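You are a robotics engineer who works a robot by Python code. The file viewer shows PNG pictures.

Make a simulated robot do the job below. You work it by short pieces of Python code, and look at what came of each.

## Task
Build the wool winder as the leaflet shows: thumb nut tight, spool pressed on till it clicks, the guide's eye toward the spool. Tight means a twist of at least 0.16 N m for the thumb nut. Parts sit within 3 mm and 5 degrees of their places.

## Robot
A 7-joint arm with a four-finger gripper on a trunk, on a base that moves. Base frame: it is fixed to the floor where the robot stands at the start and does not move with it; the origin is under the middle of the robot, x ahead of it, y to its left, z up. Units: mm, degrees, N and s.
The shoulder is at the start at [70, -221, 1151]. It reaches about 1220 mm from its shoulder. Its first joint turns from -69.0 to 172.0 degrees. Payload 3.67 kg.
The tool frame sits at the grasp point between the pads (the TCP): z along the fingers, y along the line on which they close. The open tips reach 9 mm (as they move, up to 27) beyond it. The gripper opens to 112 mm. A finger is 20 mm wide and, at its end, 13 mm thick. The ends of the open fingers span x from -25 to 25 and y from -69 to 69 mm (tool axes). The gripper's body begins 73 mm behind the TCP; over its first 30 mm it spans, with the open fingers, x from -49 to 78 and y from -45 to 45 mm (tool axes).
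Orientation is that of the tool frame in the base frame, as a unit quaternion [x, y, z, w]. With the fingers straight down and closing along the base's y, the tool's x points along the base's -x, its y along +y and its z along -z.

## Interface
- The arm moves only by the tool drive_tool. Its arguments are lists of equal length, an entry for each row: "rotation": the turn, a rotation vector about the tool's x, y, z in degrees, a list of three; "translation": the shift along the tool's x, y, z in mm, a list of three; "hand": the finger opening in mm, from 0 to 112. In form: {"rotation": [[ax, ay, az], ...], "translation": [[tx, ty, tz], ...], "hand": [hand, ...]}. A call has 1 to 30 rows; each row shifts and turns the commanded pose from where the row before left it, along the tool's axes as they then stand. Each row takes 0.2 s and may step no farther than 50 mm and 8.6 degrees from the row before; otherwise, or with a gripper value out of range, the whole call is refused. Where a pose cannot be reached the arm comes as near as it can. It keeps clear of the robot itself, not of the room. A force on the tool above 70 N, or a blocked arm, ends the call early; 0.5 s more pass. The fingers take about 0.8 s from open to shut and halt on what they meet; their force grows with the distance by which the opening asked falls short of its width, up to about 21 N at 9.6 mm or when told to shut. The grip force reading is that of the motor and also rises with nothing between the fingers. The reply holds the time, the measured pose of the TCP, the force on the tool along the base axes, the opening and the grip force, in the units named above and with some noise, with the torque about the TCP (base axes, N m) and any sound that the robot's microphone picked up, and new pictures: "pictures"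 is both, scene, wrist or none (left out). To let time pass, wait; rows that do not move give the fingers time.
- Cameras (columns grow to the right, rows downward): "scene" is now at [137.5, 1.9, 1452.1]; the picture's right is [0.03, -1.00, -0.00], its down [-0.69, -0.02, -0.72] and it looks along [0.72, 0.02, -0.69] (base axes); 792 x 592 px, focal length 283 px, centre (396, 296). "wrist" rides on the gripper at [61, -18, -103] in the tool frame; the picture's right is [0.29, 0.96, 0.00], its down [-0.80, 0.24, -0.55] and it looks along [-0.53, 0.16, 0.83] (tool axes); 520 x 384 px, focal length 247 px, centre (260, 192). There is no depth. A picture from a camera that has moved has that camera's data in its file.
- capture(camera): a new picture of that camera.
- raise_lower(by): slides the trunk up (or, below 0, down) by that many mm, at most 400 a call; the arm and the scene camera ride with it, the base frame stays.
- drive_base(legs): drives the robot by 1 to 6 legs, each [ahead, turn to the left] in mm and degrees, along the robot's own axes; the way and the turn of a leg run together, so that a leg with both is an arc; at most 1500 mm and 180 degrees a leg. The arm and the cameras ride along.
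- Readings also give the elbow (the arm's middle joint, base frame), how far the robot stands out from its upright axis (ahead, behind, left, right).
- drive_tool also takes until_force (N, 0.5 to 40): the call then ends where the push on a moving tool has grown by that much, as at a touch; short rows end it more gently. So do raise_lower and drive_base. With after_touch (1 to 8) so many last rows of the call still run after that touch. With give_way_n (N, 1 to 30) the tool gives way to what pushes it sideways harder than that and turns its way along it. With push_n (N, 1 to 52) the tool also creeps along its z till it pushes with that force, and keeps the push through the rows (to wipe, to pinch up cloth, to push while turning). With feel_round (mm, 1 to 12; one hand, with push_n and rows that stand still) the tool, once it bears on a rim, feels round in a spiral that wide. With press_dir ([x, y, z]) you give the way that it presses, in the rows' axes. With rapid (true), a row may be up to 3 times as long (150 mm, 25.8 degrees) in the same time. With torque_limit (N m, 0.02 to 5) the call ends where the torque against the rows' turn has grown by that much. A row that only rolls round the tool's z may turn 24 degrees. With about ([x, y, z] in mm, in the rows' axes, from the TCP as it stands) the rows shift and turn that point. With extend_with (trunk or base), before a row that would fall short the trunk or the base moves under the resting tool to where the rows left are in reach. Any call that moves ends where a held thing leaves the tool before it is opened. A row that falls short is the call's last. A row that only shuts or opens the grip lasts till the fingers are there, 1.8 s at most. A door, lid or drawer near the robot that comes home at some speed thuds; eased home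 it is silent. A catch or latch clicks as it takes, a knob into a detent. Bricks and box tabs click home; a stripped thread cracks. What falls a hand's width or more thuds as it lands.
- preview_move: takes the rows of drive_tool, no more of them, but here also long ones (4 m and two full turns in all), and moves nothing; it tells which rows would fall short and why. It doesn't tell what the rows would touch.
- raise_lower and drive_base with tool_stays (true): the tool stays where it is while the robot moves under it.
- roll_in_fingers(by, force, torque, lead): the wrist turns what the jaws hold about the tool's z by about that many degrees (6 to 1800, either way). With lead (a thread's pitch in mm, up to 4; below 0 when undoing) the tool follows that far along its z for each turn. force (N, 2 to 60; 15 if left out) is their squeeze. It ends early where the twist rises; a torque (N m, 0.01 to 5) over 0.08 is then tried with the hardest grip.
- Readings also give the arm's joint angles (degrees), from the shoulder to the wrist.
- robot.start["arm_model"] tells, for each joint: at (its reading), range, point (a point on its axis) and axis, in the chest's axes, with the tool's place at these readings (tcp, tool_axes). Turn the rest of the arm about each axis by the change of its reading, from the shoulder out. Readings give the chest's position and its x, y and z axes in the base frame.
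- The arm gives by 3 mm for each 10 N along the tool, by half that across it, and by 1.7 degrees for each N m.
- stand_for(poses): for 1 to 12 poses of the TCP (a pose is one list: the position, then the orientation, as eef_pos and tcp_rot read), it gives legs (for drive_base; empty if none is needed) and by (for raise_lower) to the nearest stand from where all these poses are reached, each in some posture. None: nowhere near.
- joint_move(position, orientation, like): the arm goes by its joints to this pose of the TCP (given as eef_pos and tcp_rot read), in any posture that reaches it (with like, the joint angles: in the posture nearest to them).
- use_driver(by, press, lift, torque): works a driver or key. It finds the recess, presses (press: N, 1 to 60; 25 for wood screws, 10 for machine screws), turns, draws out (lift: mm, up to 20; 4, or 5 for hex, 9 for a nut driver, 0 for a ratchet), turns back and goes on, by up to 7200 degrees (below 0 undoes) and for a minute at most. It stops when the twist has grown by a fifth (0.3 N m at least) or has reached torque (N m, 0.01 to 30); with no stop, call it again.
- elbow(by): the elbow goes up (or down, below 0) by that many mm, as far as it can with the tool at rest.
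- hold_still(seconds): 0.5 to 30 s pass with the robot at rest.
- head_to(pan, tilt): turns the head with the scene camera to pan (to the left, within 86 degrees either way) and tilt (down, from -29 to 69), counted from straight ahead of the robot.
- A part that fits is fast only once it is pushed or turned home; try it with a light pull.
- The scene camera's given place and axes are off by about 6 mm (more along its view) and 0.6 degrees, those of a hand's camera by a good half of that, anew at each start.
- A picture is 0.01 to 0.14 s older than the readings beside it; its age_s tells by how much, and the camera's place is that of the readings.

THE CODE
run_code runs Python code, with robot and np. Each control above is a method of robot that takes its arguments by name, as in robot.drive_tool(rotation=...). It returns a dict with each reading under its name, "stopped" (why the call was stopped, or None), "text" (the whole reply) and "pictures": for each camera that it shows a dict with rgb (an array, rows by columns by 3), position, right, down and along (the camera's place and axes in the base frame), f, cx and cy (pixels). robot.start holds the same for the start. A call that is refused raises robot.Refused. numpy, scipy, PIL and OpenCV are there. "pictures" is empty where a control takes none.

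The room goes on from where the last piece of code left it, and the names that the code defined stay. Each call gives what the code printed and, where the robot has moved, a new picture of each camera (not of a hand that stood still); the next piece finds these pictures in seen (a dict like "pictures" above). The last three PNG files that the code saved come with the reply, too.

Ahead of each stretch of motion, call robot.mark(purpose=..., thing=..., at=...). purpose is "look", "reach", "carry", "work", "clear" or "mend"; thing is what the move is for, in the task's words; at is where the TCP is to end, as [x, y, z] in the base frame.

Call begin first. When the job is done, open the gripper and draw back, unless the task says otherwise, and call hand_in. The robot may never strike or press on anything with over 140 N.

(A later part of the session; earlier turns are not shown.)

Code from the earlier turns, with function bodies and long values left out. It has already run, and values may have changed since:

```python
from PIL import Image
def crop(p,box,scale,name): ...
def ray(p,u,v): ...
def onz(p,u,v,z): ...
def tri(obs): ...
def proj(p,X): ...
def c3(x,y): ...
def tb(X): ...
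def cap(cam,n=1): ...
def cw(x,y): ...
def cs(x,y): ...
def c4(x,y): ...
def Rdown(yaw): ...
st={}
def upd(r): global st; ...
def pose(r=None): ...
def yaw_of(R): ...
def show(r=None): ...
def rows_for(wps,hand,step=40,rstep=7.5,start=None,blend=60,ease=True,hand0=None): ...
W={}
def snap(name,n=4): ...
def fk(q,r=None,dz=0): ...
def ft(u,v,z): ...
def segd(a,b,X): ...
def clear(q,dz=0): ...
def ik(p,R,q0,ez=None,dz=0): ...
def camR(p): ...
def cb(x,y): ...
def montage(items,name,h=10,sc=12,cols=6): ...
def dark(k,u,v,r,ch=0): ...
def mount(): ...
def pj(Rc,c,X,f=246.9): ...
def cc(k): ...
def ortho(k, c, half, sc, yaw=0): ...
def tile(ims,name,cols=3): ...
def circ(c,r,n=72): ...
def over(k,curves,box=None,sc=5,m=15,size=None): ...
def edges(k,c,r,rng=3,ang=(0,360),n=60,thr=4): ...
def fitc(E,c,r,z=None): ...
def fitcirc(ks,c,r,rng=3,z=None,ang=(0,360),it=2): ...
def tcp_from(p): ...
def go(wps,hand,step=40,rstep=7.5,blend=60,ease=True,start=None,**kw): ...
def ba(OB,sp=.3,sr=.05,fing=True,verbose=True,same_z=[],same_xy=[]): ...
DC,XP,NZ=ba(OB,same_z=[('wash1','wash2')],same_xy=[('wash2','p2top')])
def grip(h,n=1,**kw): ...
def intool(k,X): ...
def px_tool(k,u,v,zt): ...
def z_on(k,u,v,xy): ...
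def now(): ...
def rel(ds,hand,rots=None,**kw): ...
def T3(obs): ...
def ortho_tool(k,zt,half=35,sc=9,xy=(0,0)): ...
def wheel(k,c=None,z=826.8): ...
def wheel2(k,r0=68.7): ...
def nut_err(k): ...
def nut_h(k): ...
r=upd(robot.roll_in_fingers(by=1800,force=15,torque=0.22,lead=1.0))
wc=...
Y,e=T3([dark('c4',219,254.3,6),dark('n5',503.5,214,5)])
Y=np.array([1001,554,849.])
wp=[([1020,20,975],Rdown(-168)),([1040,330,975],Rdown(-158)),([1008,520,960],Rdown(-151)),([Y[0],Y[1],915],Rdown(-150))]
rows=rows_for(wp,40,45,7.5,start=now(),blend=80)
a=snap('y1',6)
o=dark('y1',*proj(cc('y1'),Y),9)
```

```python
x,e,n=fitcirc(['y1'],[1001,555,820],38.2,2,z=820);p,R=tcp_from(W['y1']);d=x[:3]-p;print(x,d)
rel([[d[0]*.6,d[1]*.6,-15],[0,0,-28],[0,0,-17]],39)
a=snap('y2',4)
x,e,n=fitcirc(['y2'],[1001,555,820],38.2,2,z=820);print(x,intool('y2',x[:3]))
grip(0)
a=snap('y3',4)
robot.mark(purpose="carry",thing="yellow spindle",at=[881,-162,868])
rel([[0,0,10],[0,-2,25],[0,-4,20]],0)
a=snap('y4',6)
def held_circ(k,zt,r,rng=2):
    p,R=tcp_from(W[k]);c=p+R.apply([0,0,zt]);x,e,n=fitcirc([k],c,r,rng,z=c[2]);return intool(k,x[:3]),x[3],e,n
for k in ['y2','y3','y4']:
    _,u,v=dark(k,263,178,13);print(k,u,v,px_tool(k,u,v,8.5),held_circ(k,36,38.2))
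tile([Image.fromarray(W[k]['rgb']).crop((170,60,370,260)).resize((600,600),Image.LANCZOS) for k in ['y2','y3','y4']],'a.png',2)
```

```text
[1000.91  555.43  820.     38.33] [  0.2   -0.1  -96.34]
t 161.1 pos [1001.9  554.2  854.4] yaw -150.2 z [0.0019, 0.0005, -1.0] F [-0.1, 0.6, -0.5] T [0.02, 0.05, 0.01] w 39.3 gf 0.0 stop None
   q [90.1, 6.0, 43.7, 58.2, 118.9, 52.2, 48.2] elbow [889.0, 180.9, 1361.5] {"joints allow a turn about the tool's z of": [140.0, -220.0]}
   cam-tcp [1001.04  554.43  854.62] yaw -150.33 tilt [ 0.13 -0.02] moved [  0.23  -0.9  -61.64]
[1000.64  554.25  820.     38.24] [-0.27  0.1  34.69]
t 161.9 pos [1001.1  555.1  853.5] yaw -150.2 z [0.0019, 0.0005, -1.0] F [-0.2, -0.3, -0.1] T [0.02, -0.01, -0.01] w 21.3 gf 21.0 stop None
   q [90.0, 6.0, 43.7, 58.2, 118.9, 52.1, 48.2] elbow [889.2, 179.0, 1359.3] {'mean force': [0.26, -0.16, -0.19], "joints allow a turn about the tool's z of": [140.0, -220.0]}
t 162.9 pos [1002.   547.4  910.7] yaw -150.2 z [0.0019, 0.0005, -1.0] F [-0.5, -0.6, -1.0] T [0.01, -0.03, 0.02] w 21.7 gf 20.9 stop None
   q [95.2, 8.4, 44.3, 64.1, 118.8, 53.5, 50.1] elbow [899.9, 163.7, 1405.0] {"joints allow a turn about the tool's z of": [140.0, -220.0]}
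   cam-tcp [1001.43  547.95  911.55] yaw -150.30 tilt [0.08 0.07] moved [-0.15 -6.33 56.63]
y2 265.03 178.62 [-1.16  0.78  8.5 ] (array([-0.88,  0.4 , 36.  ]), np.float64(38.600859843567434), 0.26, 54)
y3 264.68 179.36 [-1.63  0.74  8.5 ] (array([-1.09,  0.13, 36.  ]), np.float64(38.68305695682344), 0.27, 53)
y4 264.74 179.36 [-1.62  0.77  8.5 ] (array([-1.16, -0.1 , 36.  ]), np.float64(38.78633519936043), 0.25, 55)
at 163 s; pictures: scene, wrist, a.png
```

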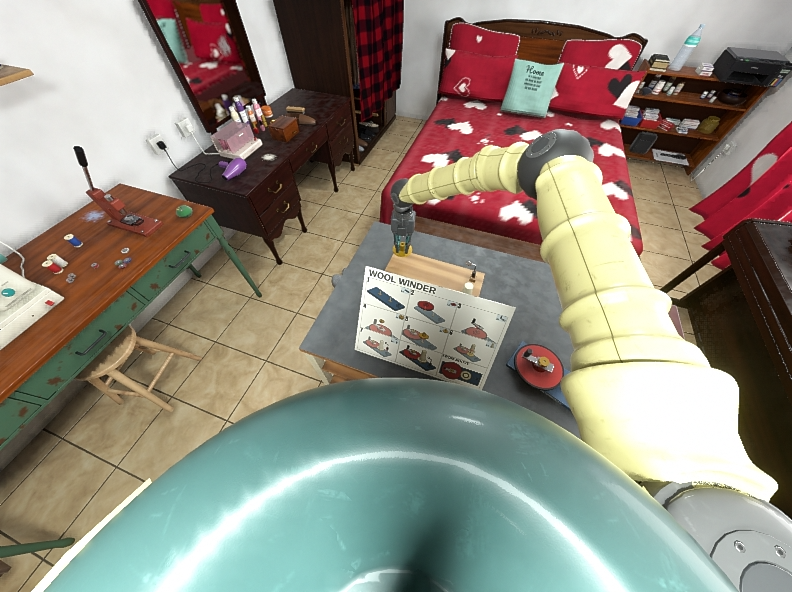

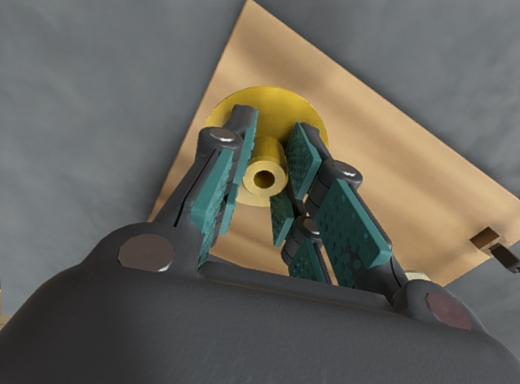

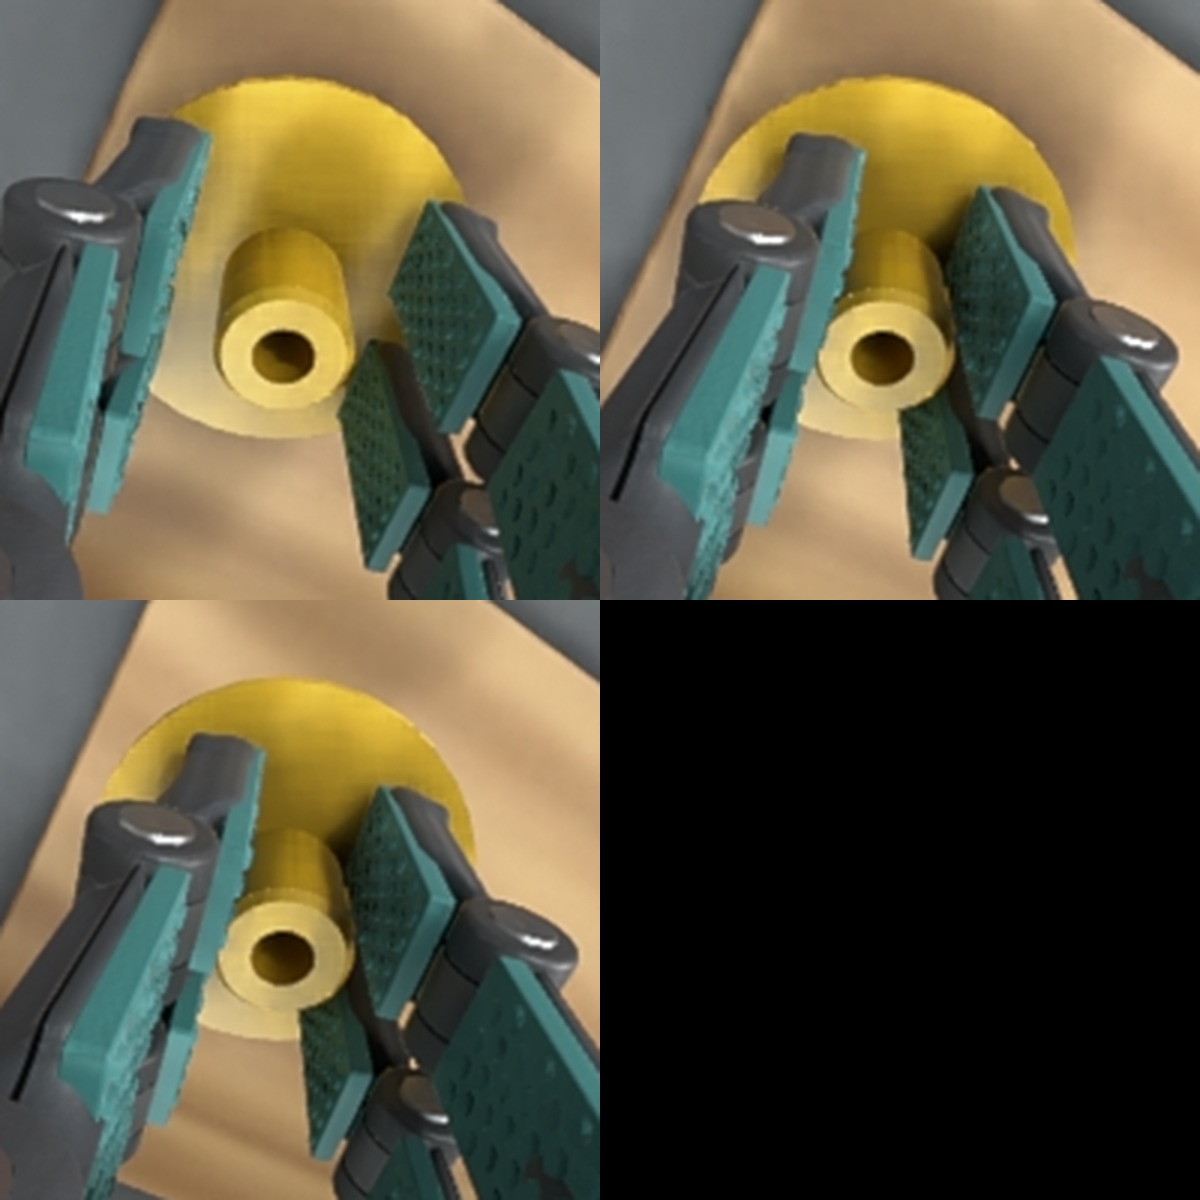

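```python
P2=np.array([880.9,-161.7,856.2])
Rt=Rdown(-175);T=P2-Rt.apply([-.4,-.2,0])
wp=[([1008,530,985],Rdown(-151)),([1045,300,990],Rdown(-158)),([1020,-20,985],Rdown(-168)),([915,-160,960],Rdown(-175)),([T[0],T[1],928],Rt)]
go(wp,0,step=45,blend=80)
a=snap('y5',6)
crop(a,(0,0,520,384),2.6,'a.png')
SK=XP['sock']
tile([ortho(k,SK,22,8,85.3) for k in ['b1','n6','n7','n8','n11','n12','y5']],'b.png',4)
```

```text
t 167.5 pos [ 886.4 -163.3  928.4] yaw -174.8 z [-0.0019, -0.0021, -1.0] F [0.0, -0.3, -1.2] T [-0.02, 0.0, 0.0] w 21.2 gf 20.6 stop None
   q [153.3, 63.6, -26.4, 129.2, 71.5, 33.0, 80.1] elbow [830.5, -407.7, 1563.9] {"joints allow a turn about the tool's z of": [100.0, -360.0]}
   cam-tcp [ 886.01 -162.78  928.44] yaw -174.80 tilt [-0.11 -0.01] err [ 4.7  -0.92  0.44]
at 168 s; pictures: scene, wrist, a.png, b.png
```

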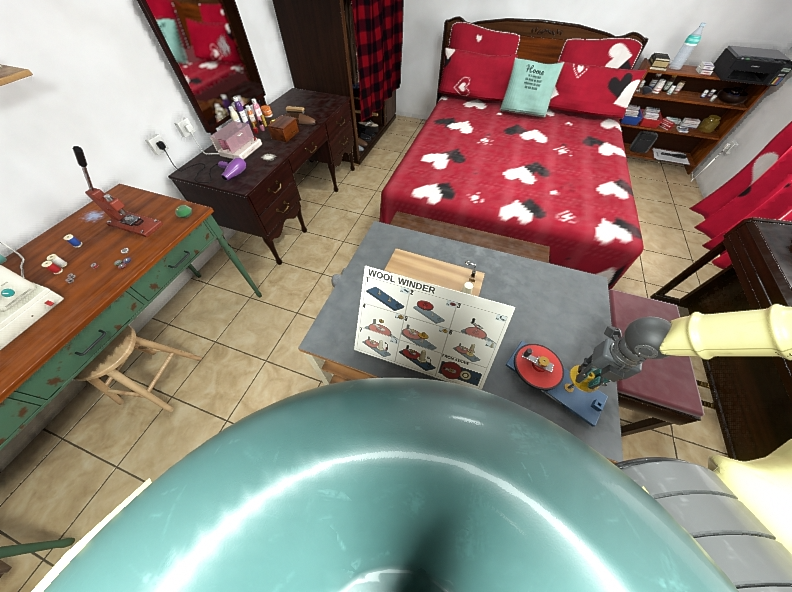

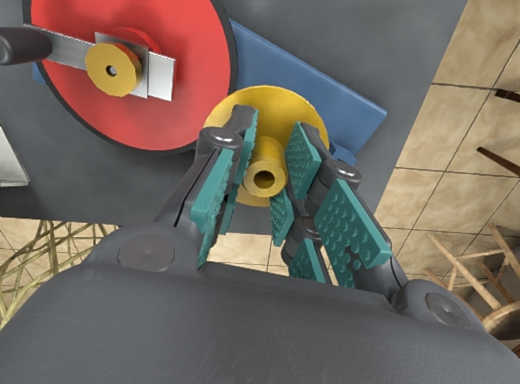

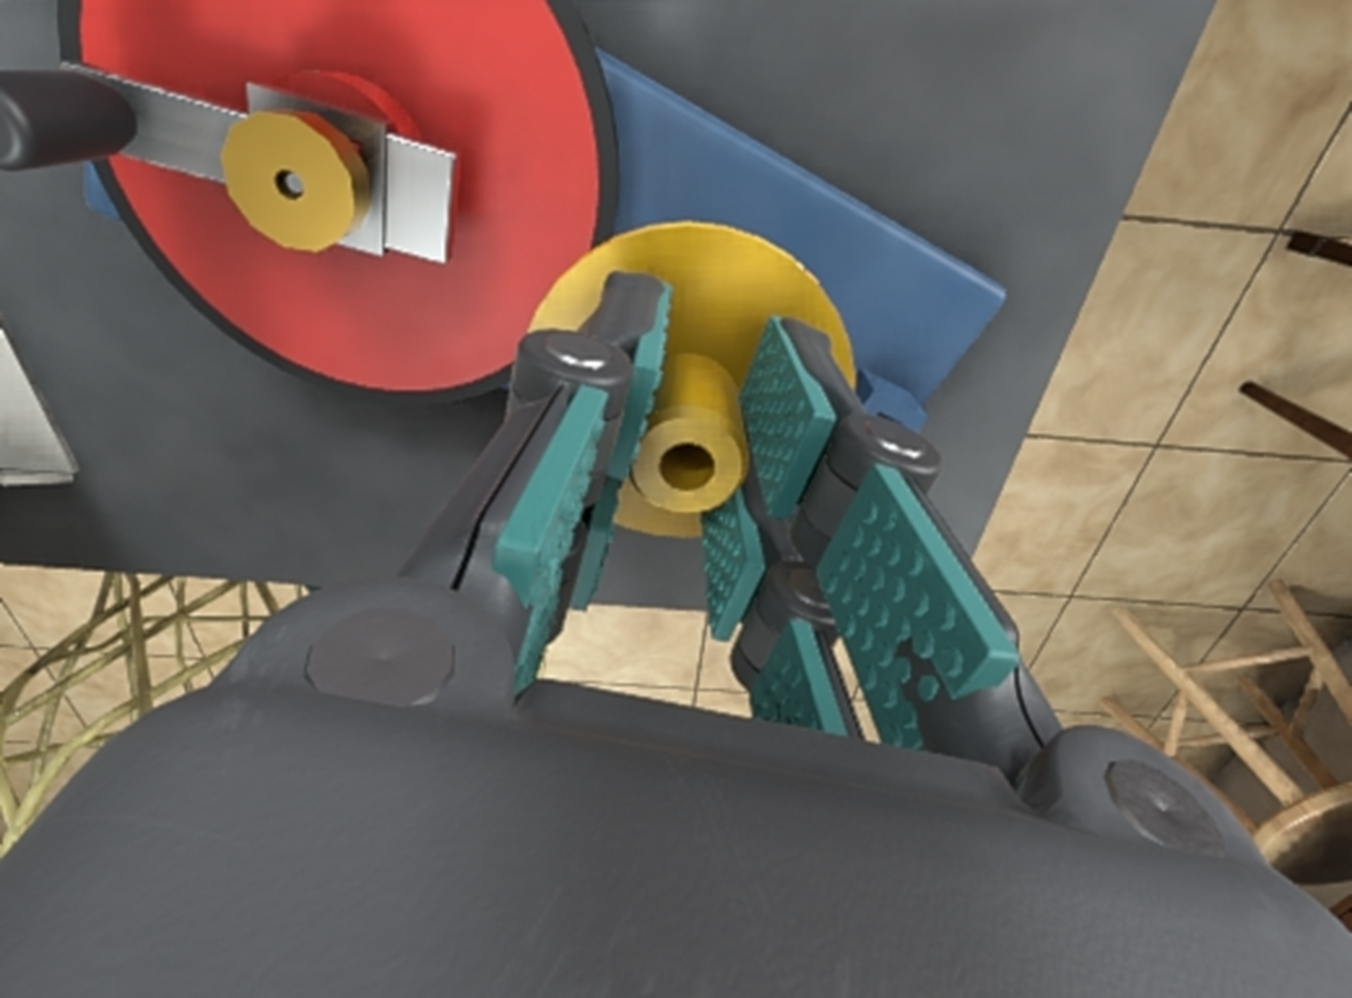

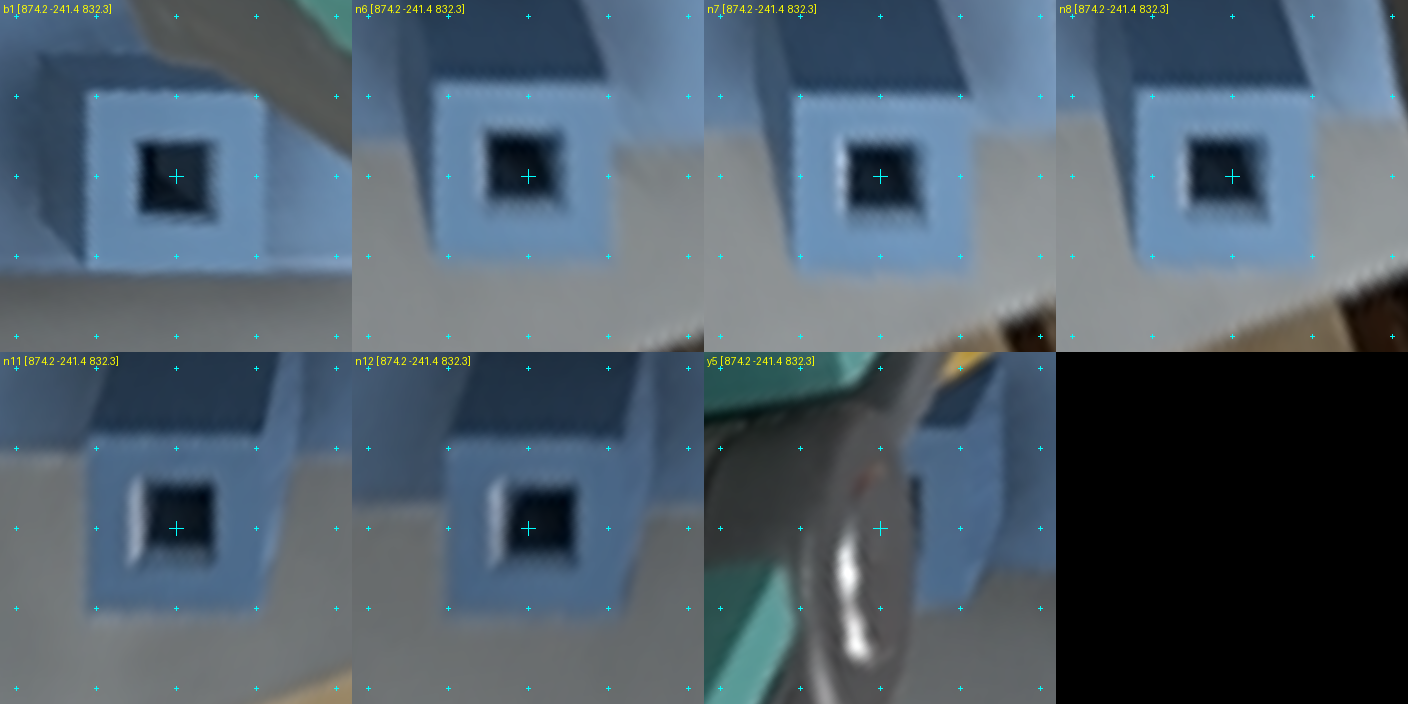

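```python
D12=np.array([-8.6,-99.9,0])
def y_err(k,off=(-.4,-.2,51),ztop=29.4):
    wc=wheel2(k);p,R=tcp_from(W[k]);h=p+R.apply(off)
    x,e,n=fitcirc([k],wc+[0,0,36.2],14.7,2.5,z=wc[2]+36.2)
    print(k,'wheel',wheel(k),wc,'nut',x-[*wc,0],e,n,'abs',P2-h)
    return wc+D12+[0,0,ztop]-h
d=y_err('y5');print(d)
rel([[d[0]*.8,d[1]*.7,-10],[0,0,-7]],0)
a=snap('y6',6);print(y_err('y6'))
tile([ortho(k,SK,22,8,85.3) for k in ['y5','y6']],'b.png',4)
```

```text
y5 wheel (array([889.56, -60.48, 826.8 ,  68.75]), 0.07, 35) [889.6  -60.54 826.95] nut [-0.26 -0.34 36.2  14.75] 0.1 59 abs [ -4.47   0.69 -21.25]
[ -4.36   1.95 -21.1 ]
t 168.4 pos [ 879.7 -160.6  912.9] yaw -174.8 z [0.0, 0.0, -1.0] F [0.6, -0.5, 0.0] T [-0.01, 0.01, 0.01] w 21.2 gf 20.7 stop None
   q [151.3, 66.1, -25.0, 128.7, 68.6, 34.3, 81.6] elbow [832.7, -415.4, 1540.0] {"joints allow a turn about the tool's z of": [90.0, -360.0]}
   cam-tcp [ 881.33 -160.45  913.21] yaw -174.85 tilt [0.01 0.05] moved [ -4.68   2.34 -15.23]
y6 wheel (array([891.08, -60.  , 826.8 ,  69.06]), 0.09, 34) [891.34 -60.4  827.77] nut [-0.23 -0.28 36.2  14.76] 0.1 60 abs [-0.57 -1.54 -6.11]
[ 1.26 -0.14 -5.14]
at 168 s; pictures: scene, wrist, b.png
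```

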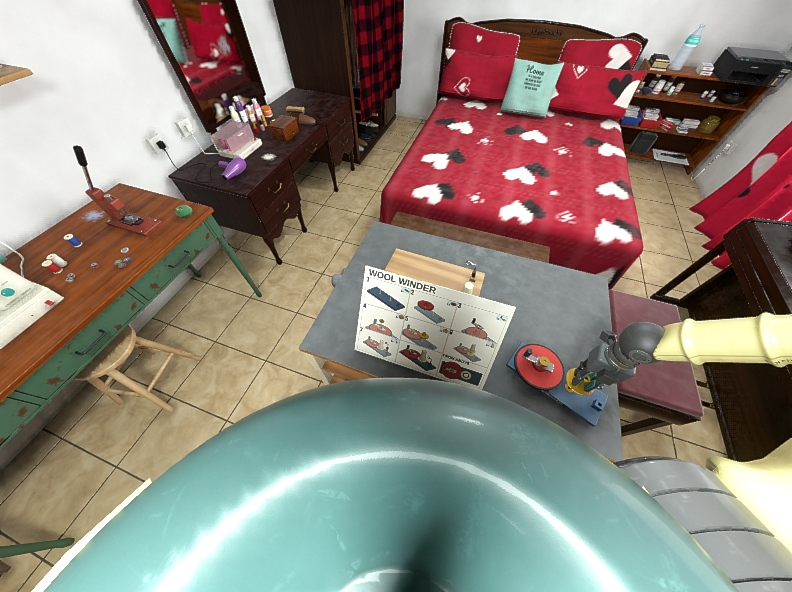

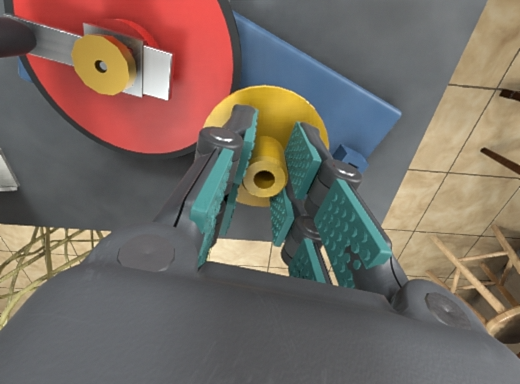

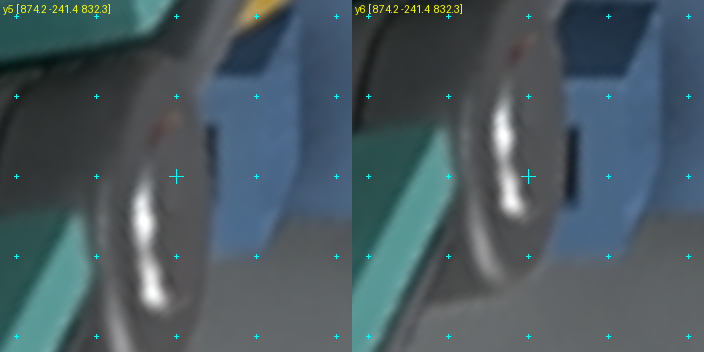

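```python
rel([[.5,-.1,-2],[0,0,-2],[0,0,-2],[0,0,-2],[0,0,-3]]+[[0,0,-4.5]]*6+[[0,0,-2]]*6,0,until_force=5)
a=snap('y7',6);print(y_err('y7'))
crop(a,(0,0,520,384),2.6,'a.png')
```

```text
t 172.0 pos [ 880.1 -160.1  868.2] yaw -174.8 z [0.0, 0.0, -1.0] F [1.1, -0.2, -0.4] T [-0.02, -0.01, 0.02] w 21.2 gf 20.6 stop stopped in row 16: the force on the tool changed by as much as was asked; the commanded pose now lies on the row's line, as far along as the tool got
   q [144.4, 72.8, -18.4, 125.5, 64.2, 38.0, 81.9] elbow [835.4, -438.3, 1479.2] {"joints allow a turn about the tool's z of": [90.0, -360.0], 'stopped in row 16': "the force on the tool changed by as much as was asked; the commanded pose now lies on the row's line, as far along as the tool got"}
   cam-tcp [ 881.09 -160.84  867.7 ] yaw -174.87 tilt [ 0.02 -0.02] moved [ -0.25  -0.39 -45.51]
y7 wheel (array([890.26, -62.  , 826.8 ,  68.63]), 0.09, 28) [890.21 -61.93 826.65] nut [-0.26  0.1  36.2  14.88] 0.11 48 abs [-0.14 -0.75 39.67]
[ 0.57 -0.87 39.52]
at 172 s; pictures: scene, wrist, a.png
```

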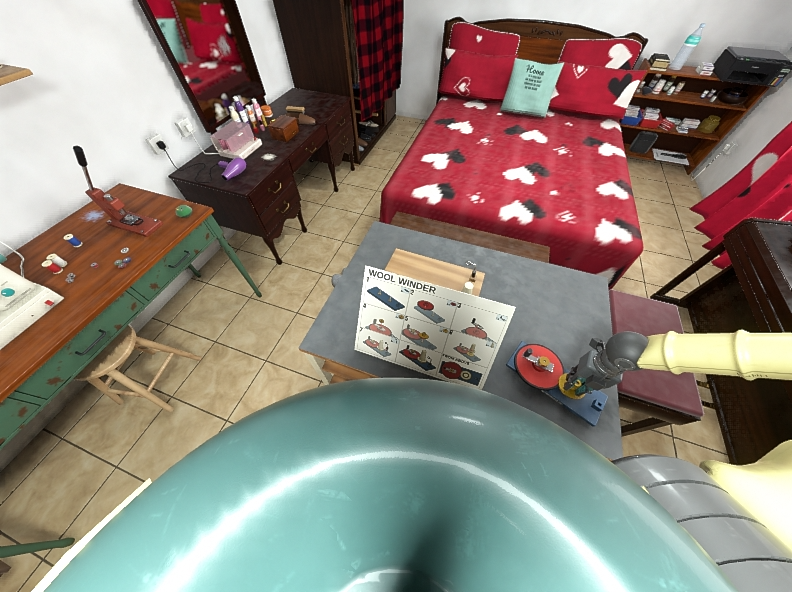

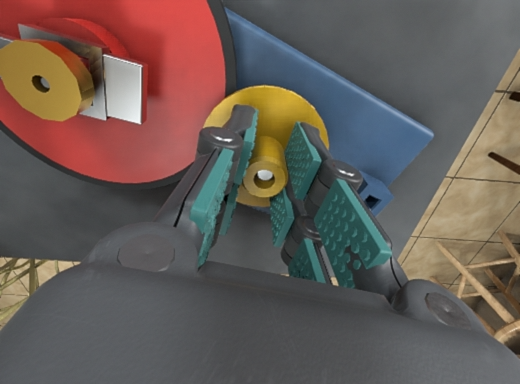

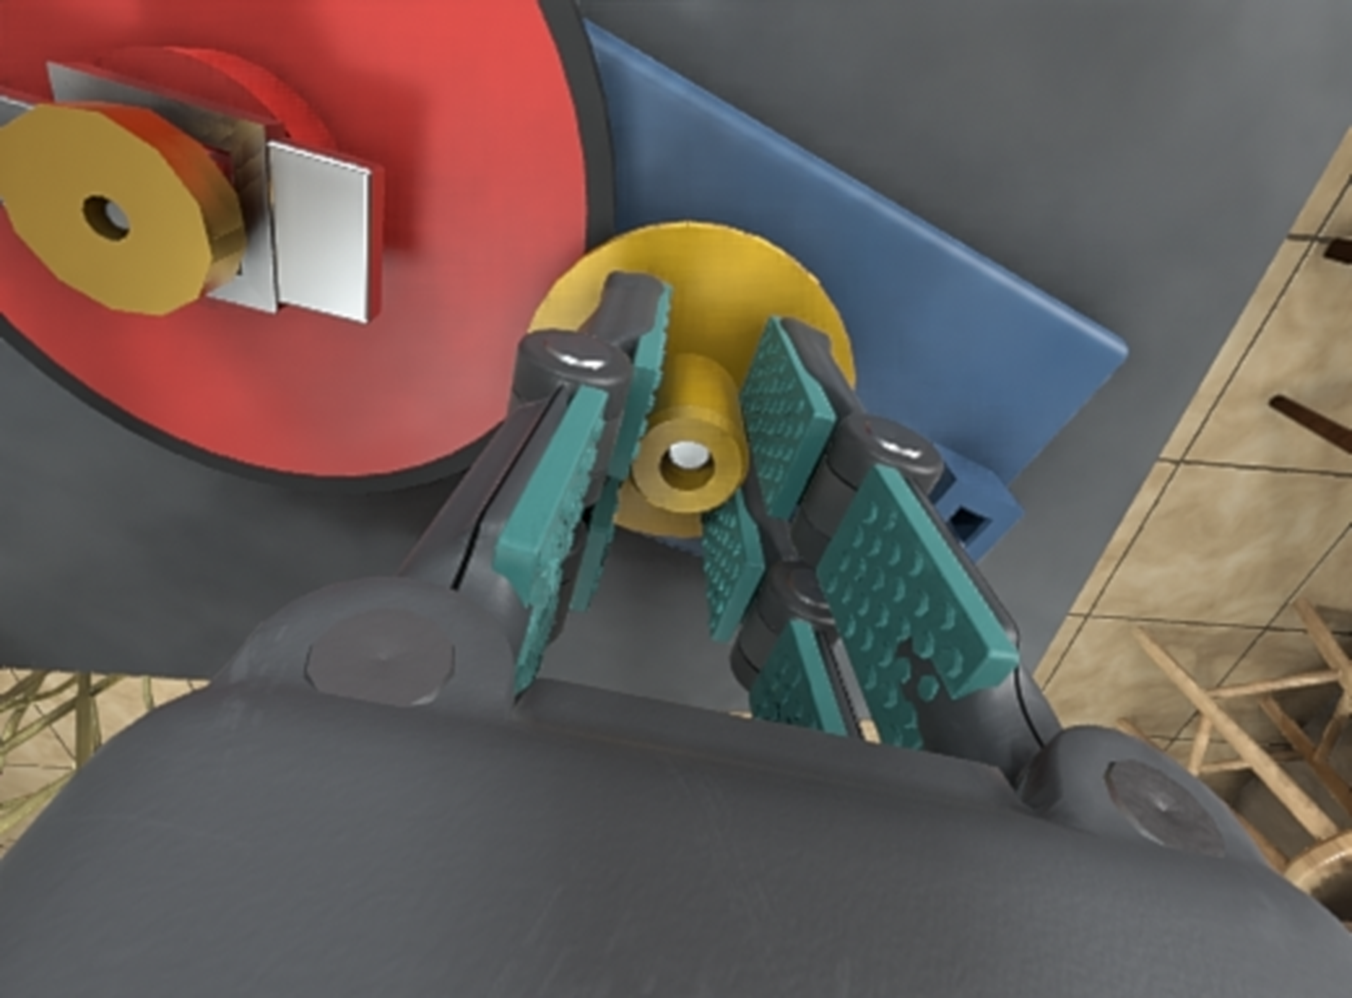

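```python
robot.mark(purpose="clear",thing="yellow spindle",at=[882,-160,925])
grip(38)
rel([[0,0,12],[0,0,26],[1,1,18]],[38,50,58])
a=snap('y8',6)
wc=wheel2('y8');x,e,n=fitcirc(['y8'],[*P2[:2],wc[2]+6],38.2,2.5,z=wc[2]+6);print(wc,x,e,n,x[:3]-wc)
SP=np.array([977,249.5,901.3])
print('flange',fitcirc(['n5','n1','p1','m1'],[977,249.5,806.5],37,3),'top',fitcirc(['n5','m1','p1'],SP,18,3))
robot.mark(purpose="reach",thing="spool",at=[977,249.5,897])
go([([1010,-40,970],Rdown(-170)),([1015,160,975],Rdown(-165)),([SP[0],SP[1],960],Rdown(-164))],58,step=45,blend=70)
a=snap('s1',6)
crop(a,(0,0,520,384),2.6,'a.png')
tile([over(k,[circ(SP,18,40),circ([977,249.5,806.5],37),circ([977,249.5,806.5],23,40)],size=600) for k in ['m1','n5','s1','q1']],'b.png',2)
```

```text
t 172.6 pos [ 879.8 -160.6  866.7] yaw -174.8 z [0.0, 0.0, -1.0] F [-0.1, 0.9, 0.0] T [-0.01, 0.01, -0.04] w 37.6 gf 0.0 stop None
   q [144.4, 72.8, -18.4, 125.6, 64.1, 38.0, 81.9] elbow [832.0, -445.1, 1477.9] {'mean force': [0.5, -0.34, -0.47], "joints allow a turn about the tool's z of": [90.0, -360.0]}
t 173.7 pos [ 882.3 -162.   922.4] yaw -174.7 z [0.002, 0.0001, -1.0] F [-0.1, 0.2, -0.2] T [0.0, -0.01, -0.02] w 57.7 gf 0.1 stop None
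   q [152.1, 64.1, -25.8, 129.2, 69.9, 32.9, 81.4] elbow [830.6, -409.8, 1557.8] {"joints allow a turn about the tool's z of": [90.0, -360.0]}
   cam-tcp [ 882.32 -161.03  923.14] yaw -174.77 tilt [0.13 0.03] moved [ 2.28 -0.37 56.52]
[889.99 -60.79 827.01] [ 880.93 -160.57  833.01   38.44] 0.12 59 [ -9.06 -99.78   6.  ]
flange (array([977.26, 250.18, 806.63,  35.89]), 0.22, 157) top (array([976.37, 246.89, 902.66,  17.36]), 0.35, 88)
t 176.5 pos [977.8 251.  958.6] yaw -164.3 z [-0.0012, -0.0062, -1.0] F [0.4, 0.3, -0.4] T [-0.04, 0.0, -0.01] w 57.7 gf 0.1 stop None
   q [114.8, 31.8, 28.0, 105.1, 104.8, 40.3, 74.4] elbow [944.9, -62.2, 1540.6] {"joints allow a turn about the tool's z of": [140.0, -240.0]}
   cam-tcp [978.91 250.91 958.57] yaw -164.25 tilt [-0.02 -0.36] err [ 1.91  1.41 -1.43]
at 176 s; pictures: scene, wrist, a.png, b.png
```

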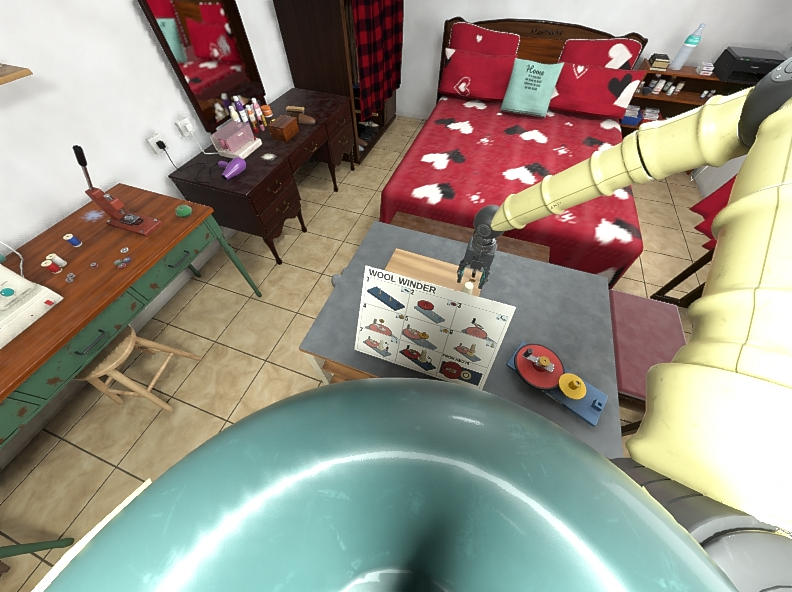

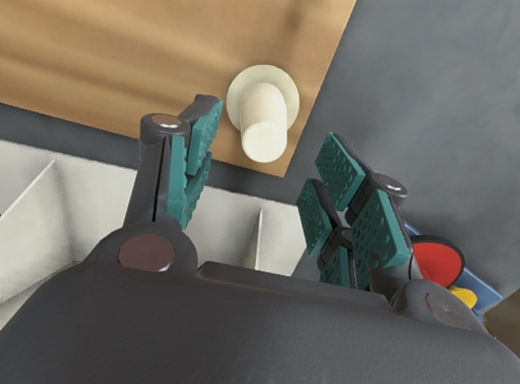

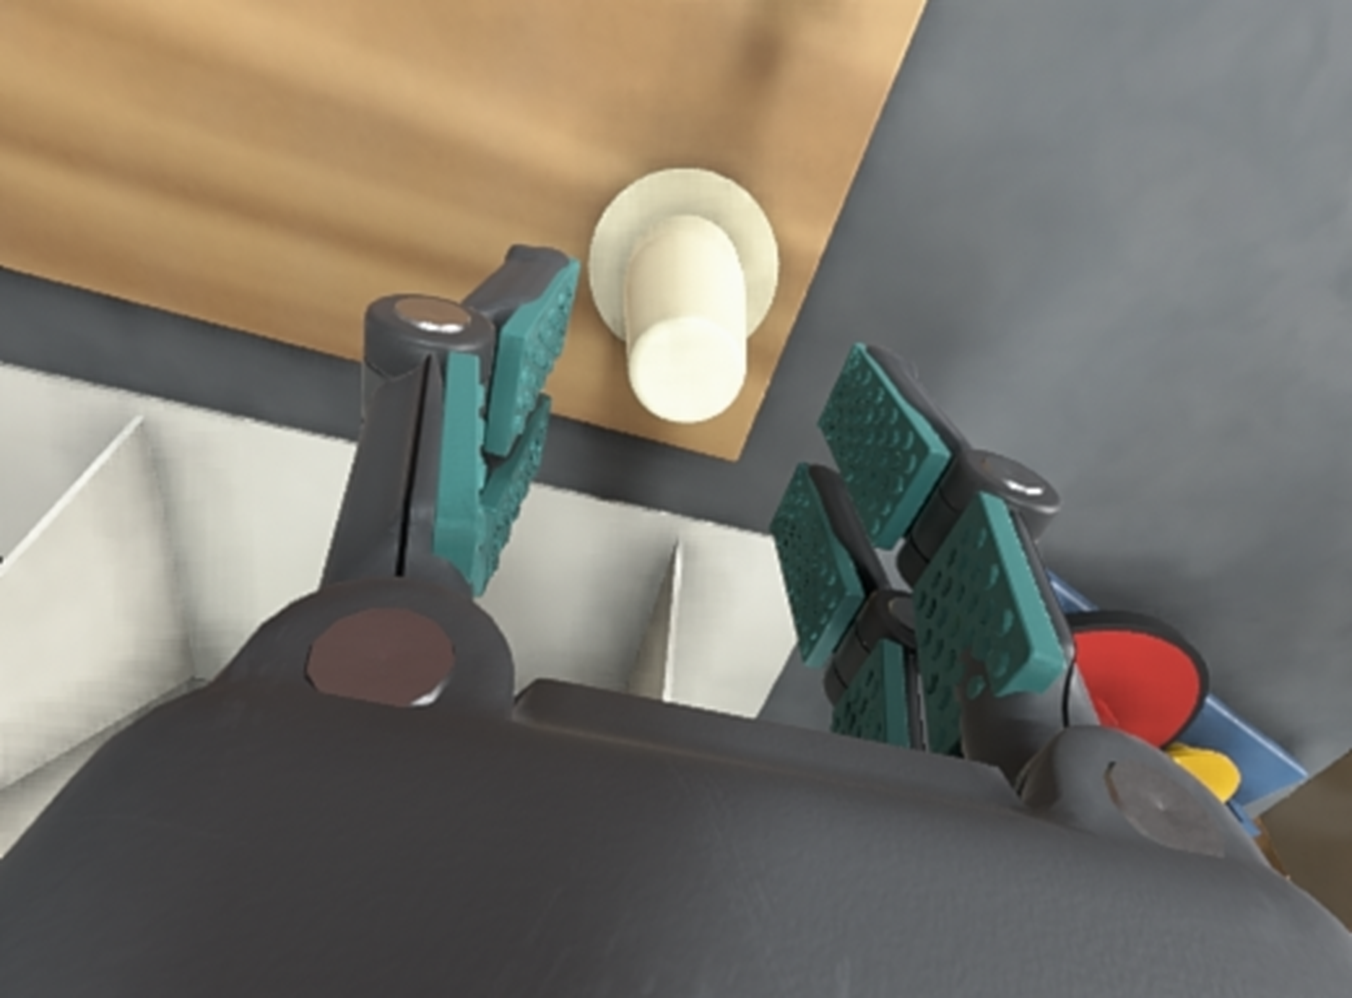

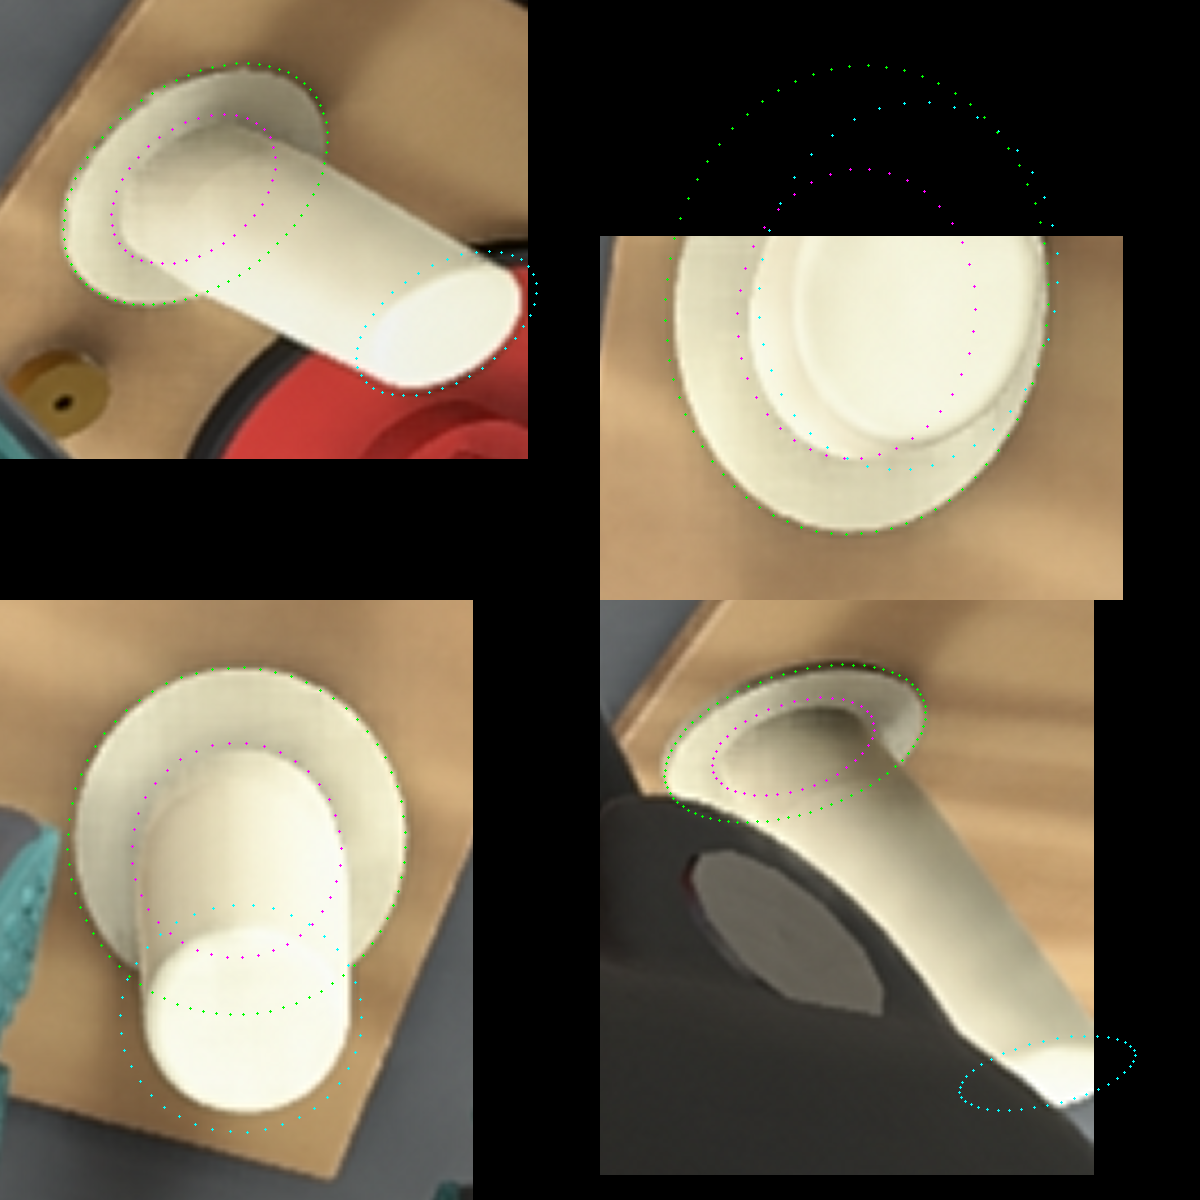

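```python
x,e,n=fitcirc(['s1'],[977,249.8,806.6],36,2,z=806.6);p,R=tcp_from(W['s1']);d=x[:3]-p;print(x,e,d)
rel([[d[0]*.6,d[1]*.6,-16],[0,0,-32],[0,0,-18]],58,rots=[[.15,0,0],[0,0,0],[0,0,0]])
a=snap('s2',4)
x,e,n=fitcirc(['s2'],[977,249.8,806.6],36,2,z=806.6);print(x,e,n,intool('s2',x[:3]));ZF=intool('s2',x[:3])[2]
grip(0)
a=snap('s3_',4)
robot.mark(purpose="carry",thing="spool",at=[881,-162,922])
rel([[0,0,10],[1,-2,25],[3,-6,20]],0)
a=snap('s4_',6)
for k in ['s2','s3_','s4_']: print(k,held_circ(k,ZF,36,3),held_circ(k,ZF-94,15.3,2))
tile([Image.fromarray(W[k]['rgb']).crop((160,50,370,260)).resize((630,630),Image.LANCZOS) for k in ['s2','s3_','s4_']],'a.png',2)
```

```text
[978.09 249.24 806.6   36.2 ] 0.08 [  -1.19   -1.64 -151.96]
t 177.6 pos [975.1 252.2 892. ] yaw -164.1 z [-0.0037, -0.0025, -1.0] F [0.0, 0.2, 0.2] T [-0.01, 0.03, 0.02] w 57.7 gf 0.1 stop None
   q [108.9, 29.7, 27.1, 102.0, 101.6, 36.1, 76.7] elbow [951.3, -41.3, 1499.8] {"joints allow a turn about the tool's z of": [140.0, -250.0]}
   cam-tcp [975.08 252.09 893.99] yaw -164.16 tilt [-0.12 -0.2 ] moved [ -3.83   1.18 -64.58]
[976.31 250.67 806.6   36.3 ] 0.14 55 [ 1.01  1.35 88.06]
t 178.7 pos [974.8 251.9 891.7] yaw -164.1 z [-0.0062, 0.0012, -1.0] F [0.3, -0.2, 0.6] T [0.04, -0.01, 0.01] w 35.7 gf 20.5 stop None
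   q [108.9, 30.0, 27.3, 102.0, 101.7, 35.9, 76.4] elbow [953.0, -39.5, 1500.2] {'mean force': [0.07, -0.07, 0.58], "joints allow a turn about the tool's z of": [140.0, -250.0]}
t 179.8 pos [979.8 241.4 948.7] yaw -164.1 z [-0.0062, 0.0012, -1.0] F [0.5, 0.0, -0.9] T [-0.01, 0.01, 0.0] w 35.7 gf 20.6 stop None
   q [114.3, 32.8, 27.5, 105.4, 103.8, 39.4, 74.3] elbow [943.5, -69.5, 1535.5] {"joints allow a turn about the tool's z of": [140.0, -240.0]}
   cam-tcp [980.31 241.52 948.11] yaw -164.20 tilt [-0.33  0.07] moved [ 5.31 -9.88 55.64]
s2 (array([ 1.04,  1.33, 88.07]), np.float64(36.30006434779052), 0.14, 56) (array([-0.17,  2.06, -5.93]), np.float64(15.224852995463044), 0.08, 60)
s3_ (array([ 1.41,  0.44, 88.06]), np.float64(36.19552299914441), 0.19, 52) (array([-0.45,  0.35, -5.94]), np.float64(15.224294006970744), 0.1, 60)
s4_ (array([ 1.48,  0.41, 88.05]), np.float64(36.31356646561886), 0.27, 55) (array([-0.37,  0.47, -5.94]), np.float64(15.156802547987153), 0.27, 60)
at 180 s; pictures: scene, wrist, a.png
```

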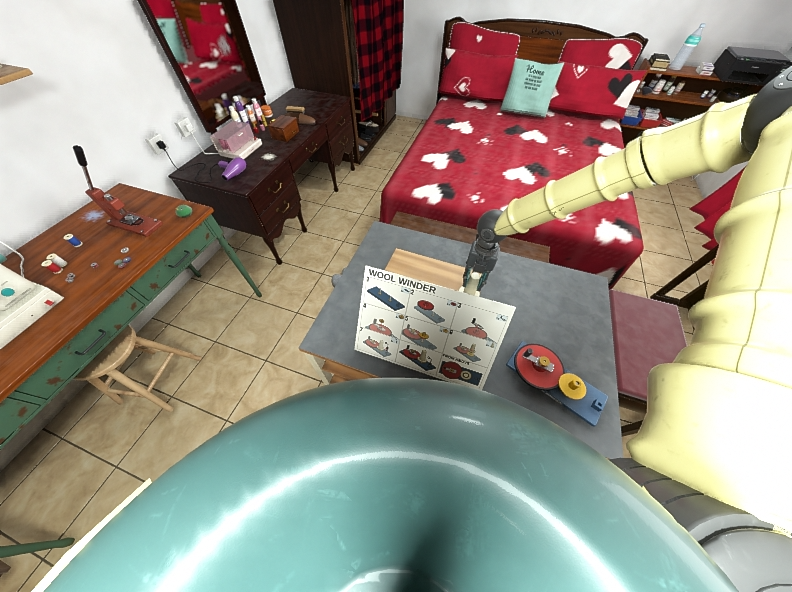

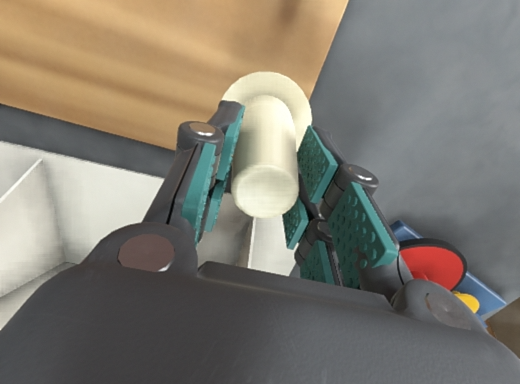

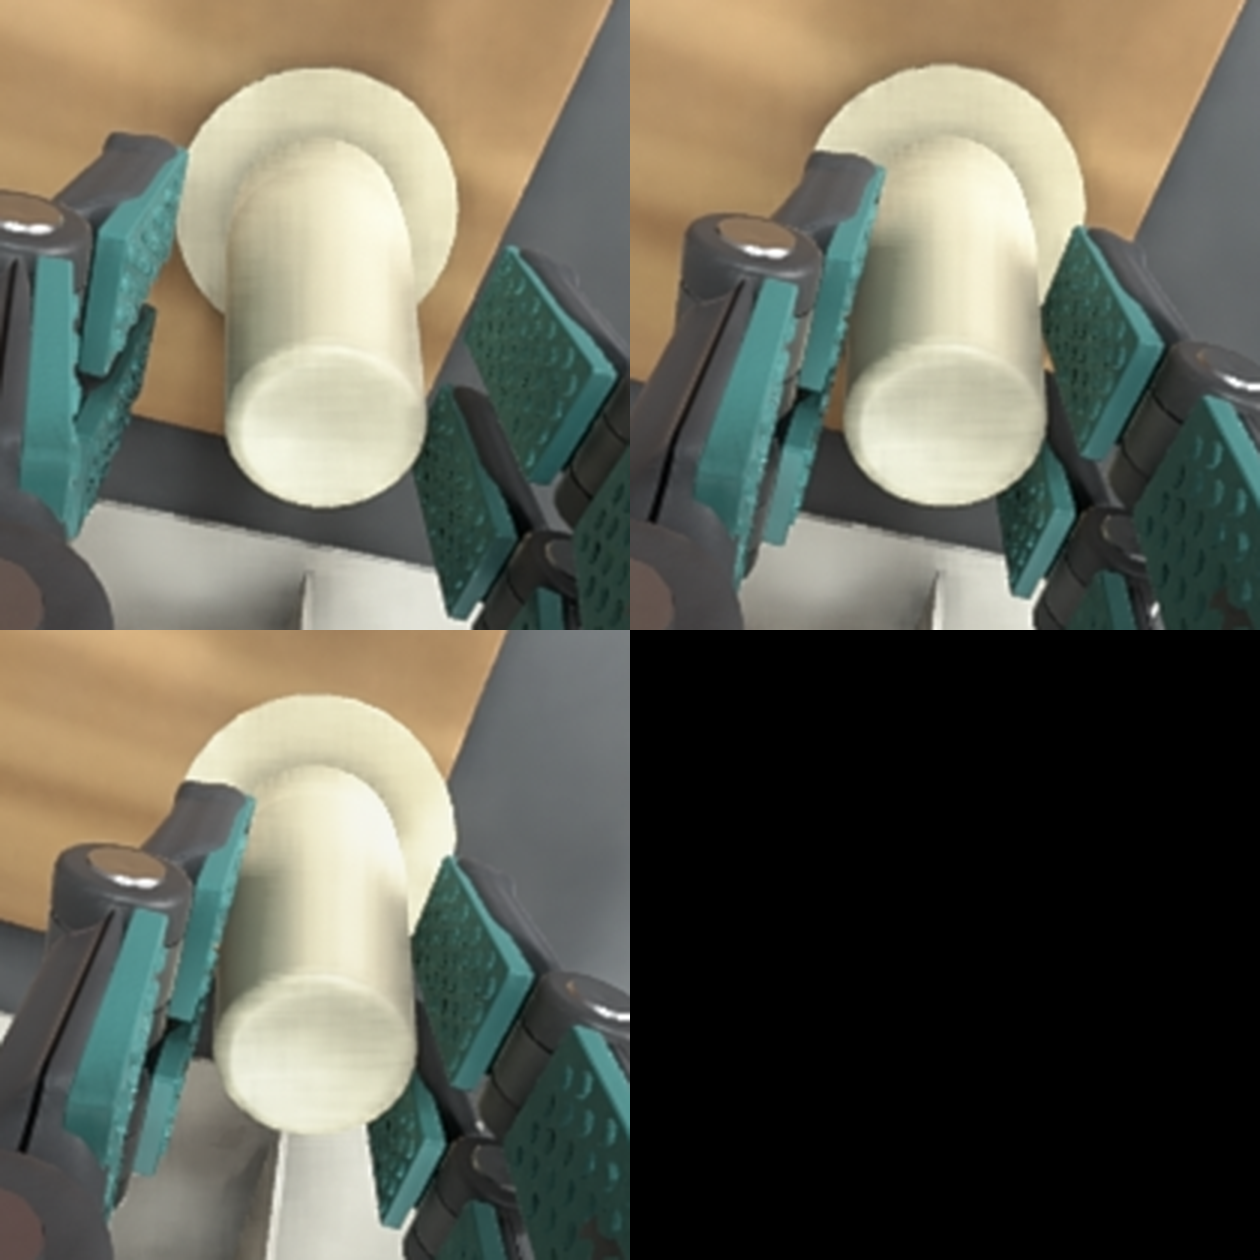

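```python
SO=(1.9,.3,89.5)
Rt=Rdown(-175);T=P2-Rt.apply([SO[0],SO[1],0])
wp=[([1015,120,990],Rdown(-166)),([1010,-60,990],Rdown(-171)),([925,-162,985],Rdown(-175)),([T[0],T[1],968],Rt)]
go(wp,0,step=42,blend=80)
a=snap('s5_',6)
print(held_circ('s5_',86.5,36,3));d=y_err('s5_',SO,33.5);print(d)
rel([[d[0]*.65,d[1]*.65,-8],[0,0,-6]],0)
a=snap('s6_',6);print(held_circ('s6_',86.5,36,3));d=y_err('s6_',SO,33.5);print(d)
crop(a,(0,0,520,384),2.6,'a.png')
```

```text
t 183.5 pos [ 878.5 -161.1  966.7] yaw -174.7 z [-0.0021, 0.0019, -1.0] F [0.6, 0.3, -0.4] T [0.0, -0.02, -0.01] w 35.7 gf 20.7 stop None
   q [153.8, 54.5, -28.9, 132.3, 75.4, 26.1, 81.1] elbow [829.2, -363.4, 1625.1] {"joints allow a turn about the tool's z of": [90.0, -360.0]}
   cam-tcp [ 878.98 -161.09  967.64] yaw -174.76 tilt [-0.06  0.09] err [ 0.    0.47 -0.36]
(array([ 2.27,  0.18, 86.5 ]), np.float64(35.9309038839373), 0.25, 53)
s5_ wheel (array([889.88, -60.54, 826.8 ,  69.08]), 0.1, 31) [890.14 -60.96 828.12] nut [-0.34 -0.34 36.2  14.72] 0.15 60 abs [ -0.13  -0.59 -22.25]
[  0.51   0.25 -16.83]
t 185.0 pos [ 879.  -161.6  953.9] yaw -174.6 z [0.0, 0.0, -1.0] F [0.9, 0.4, -1.4] T [0.02, -0.01, -0.02] w 35.7 gf 20.6 stop None
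   q [152.2, 56.3, -27.9, 131.2, 73.4, 26.8, 82.0] elbow [836.4, -366.8, 1609.0] {"joints allow a turn about the tool's z of": [90.0, -360.0]}
   cam-tcp [ 879.73 -161.52  952.99] yaw -174.70 tilt [-0.01 -0.02] moved [  0.74  -0.43 -14.65]
(array([ 2.29,  0.19, 86.5 ]), np.float64(35.88014419704969), 0.18, 53)
s6_ wheel (array([890.1 , -61.56, 826.8 ,  68.46]), 0.1, 33) [889.93 -61.3  826.01] nut [-0.22 -0.26 36.2  14.74] 0.1 60 abs [-0.96 -0.04 -6.99]
[-0.53  0.46 -3.67]
at 185 s; pictures: scene, wrist, a.png
```

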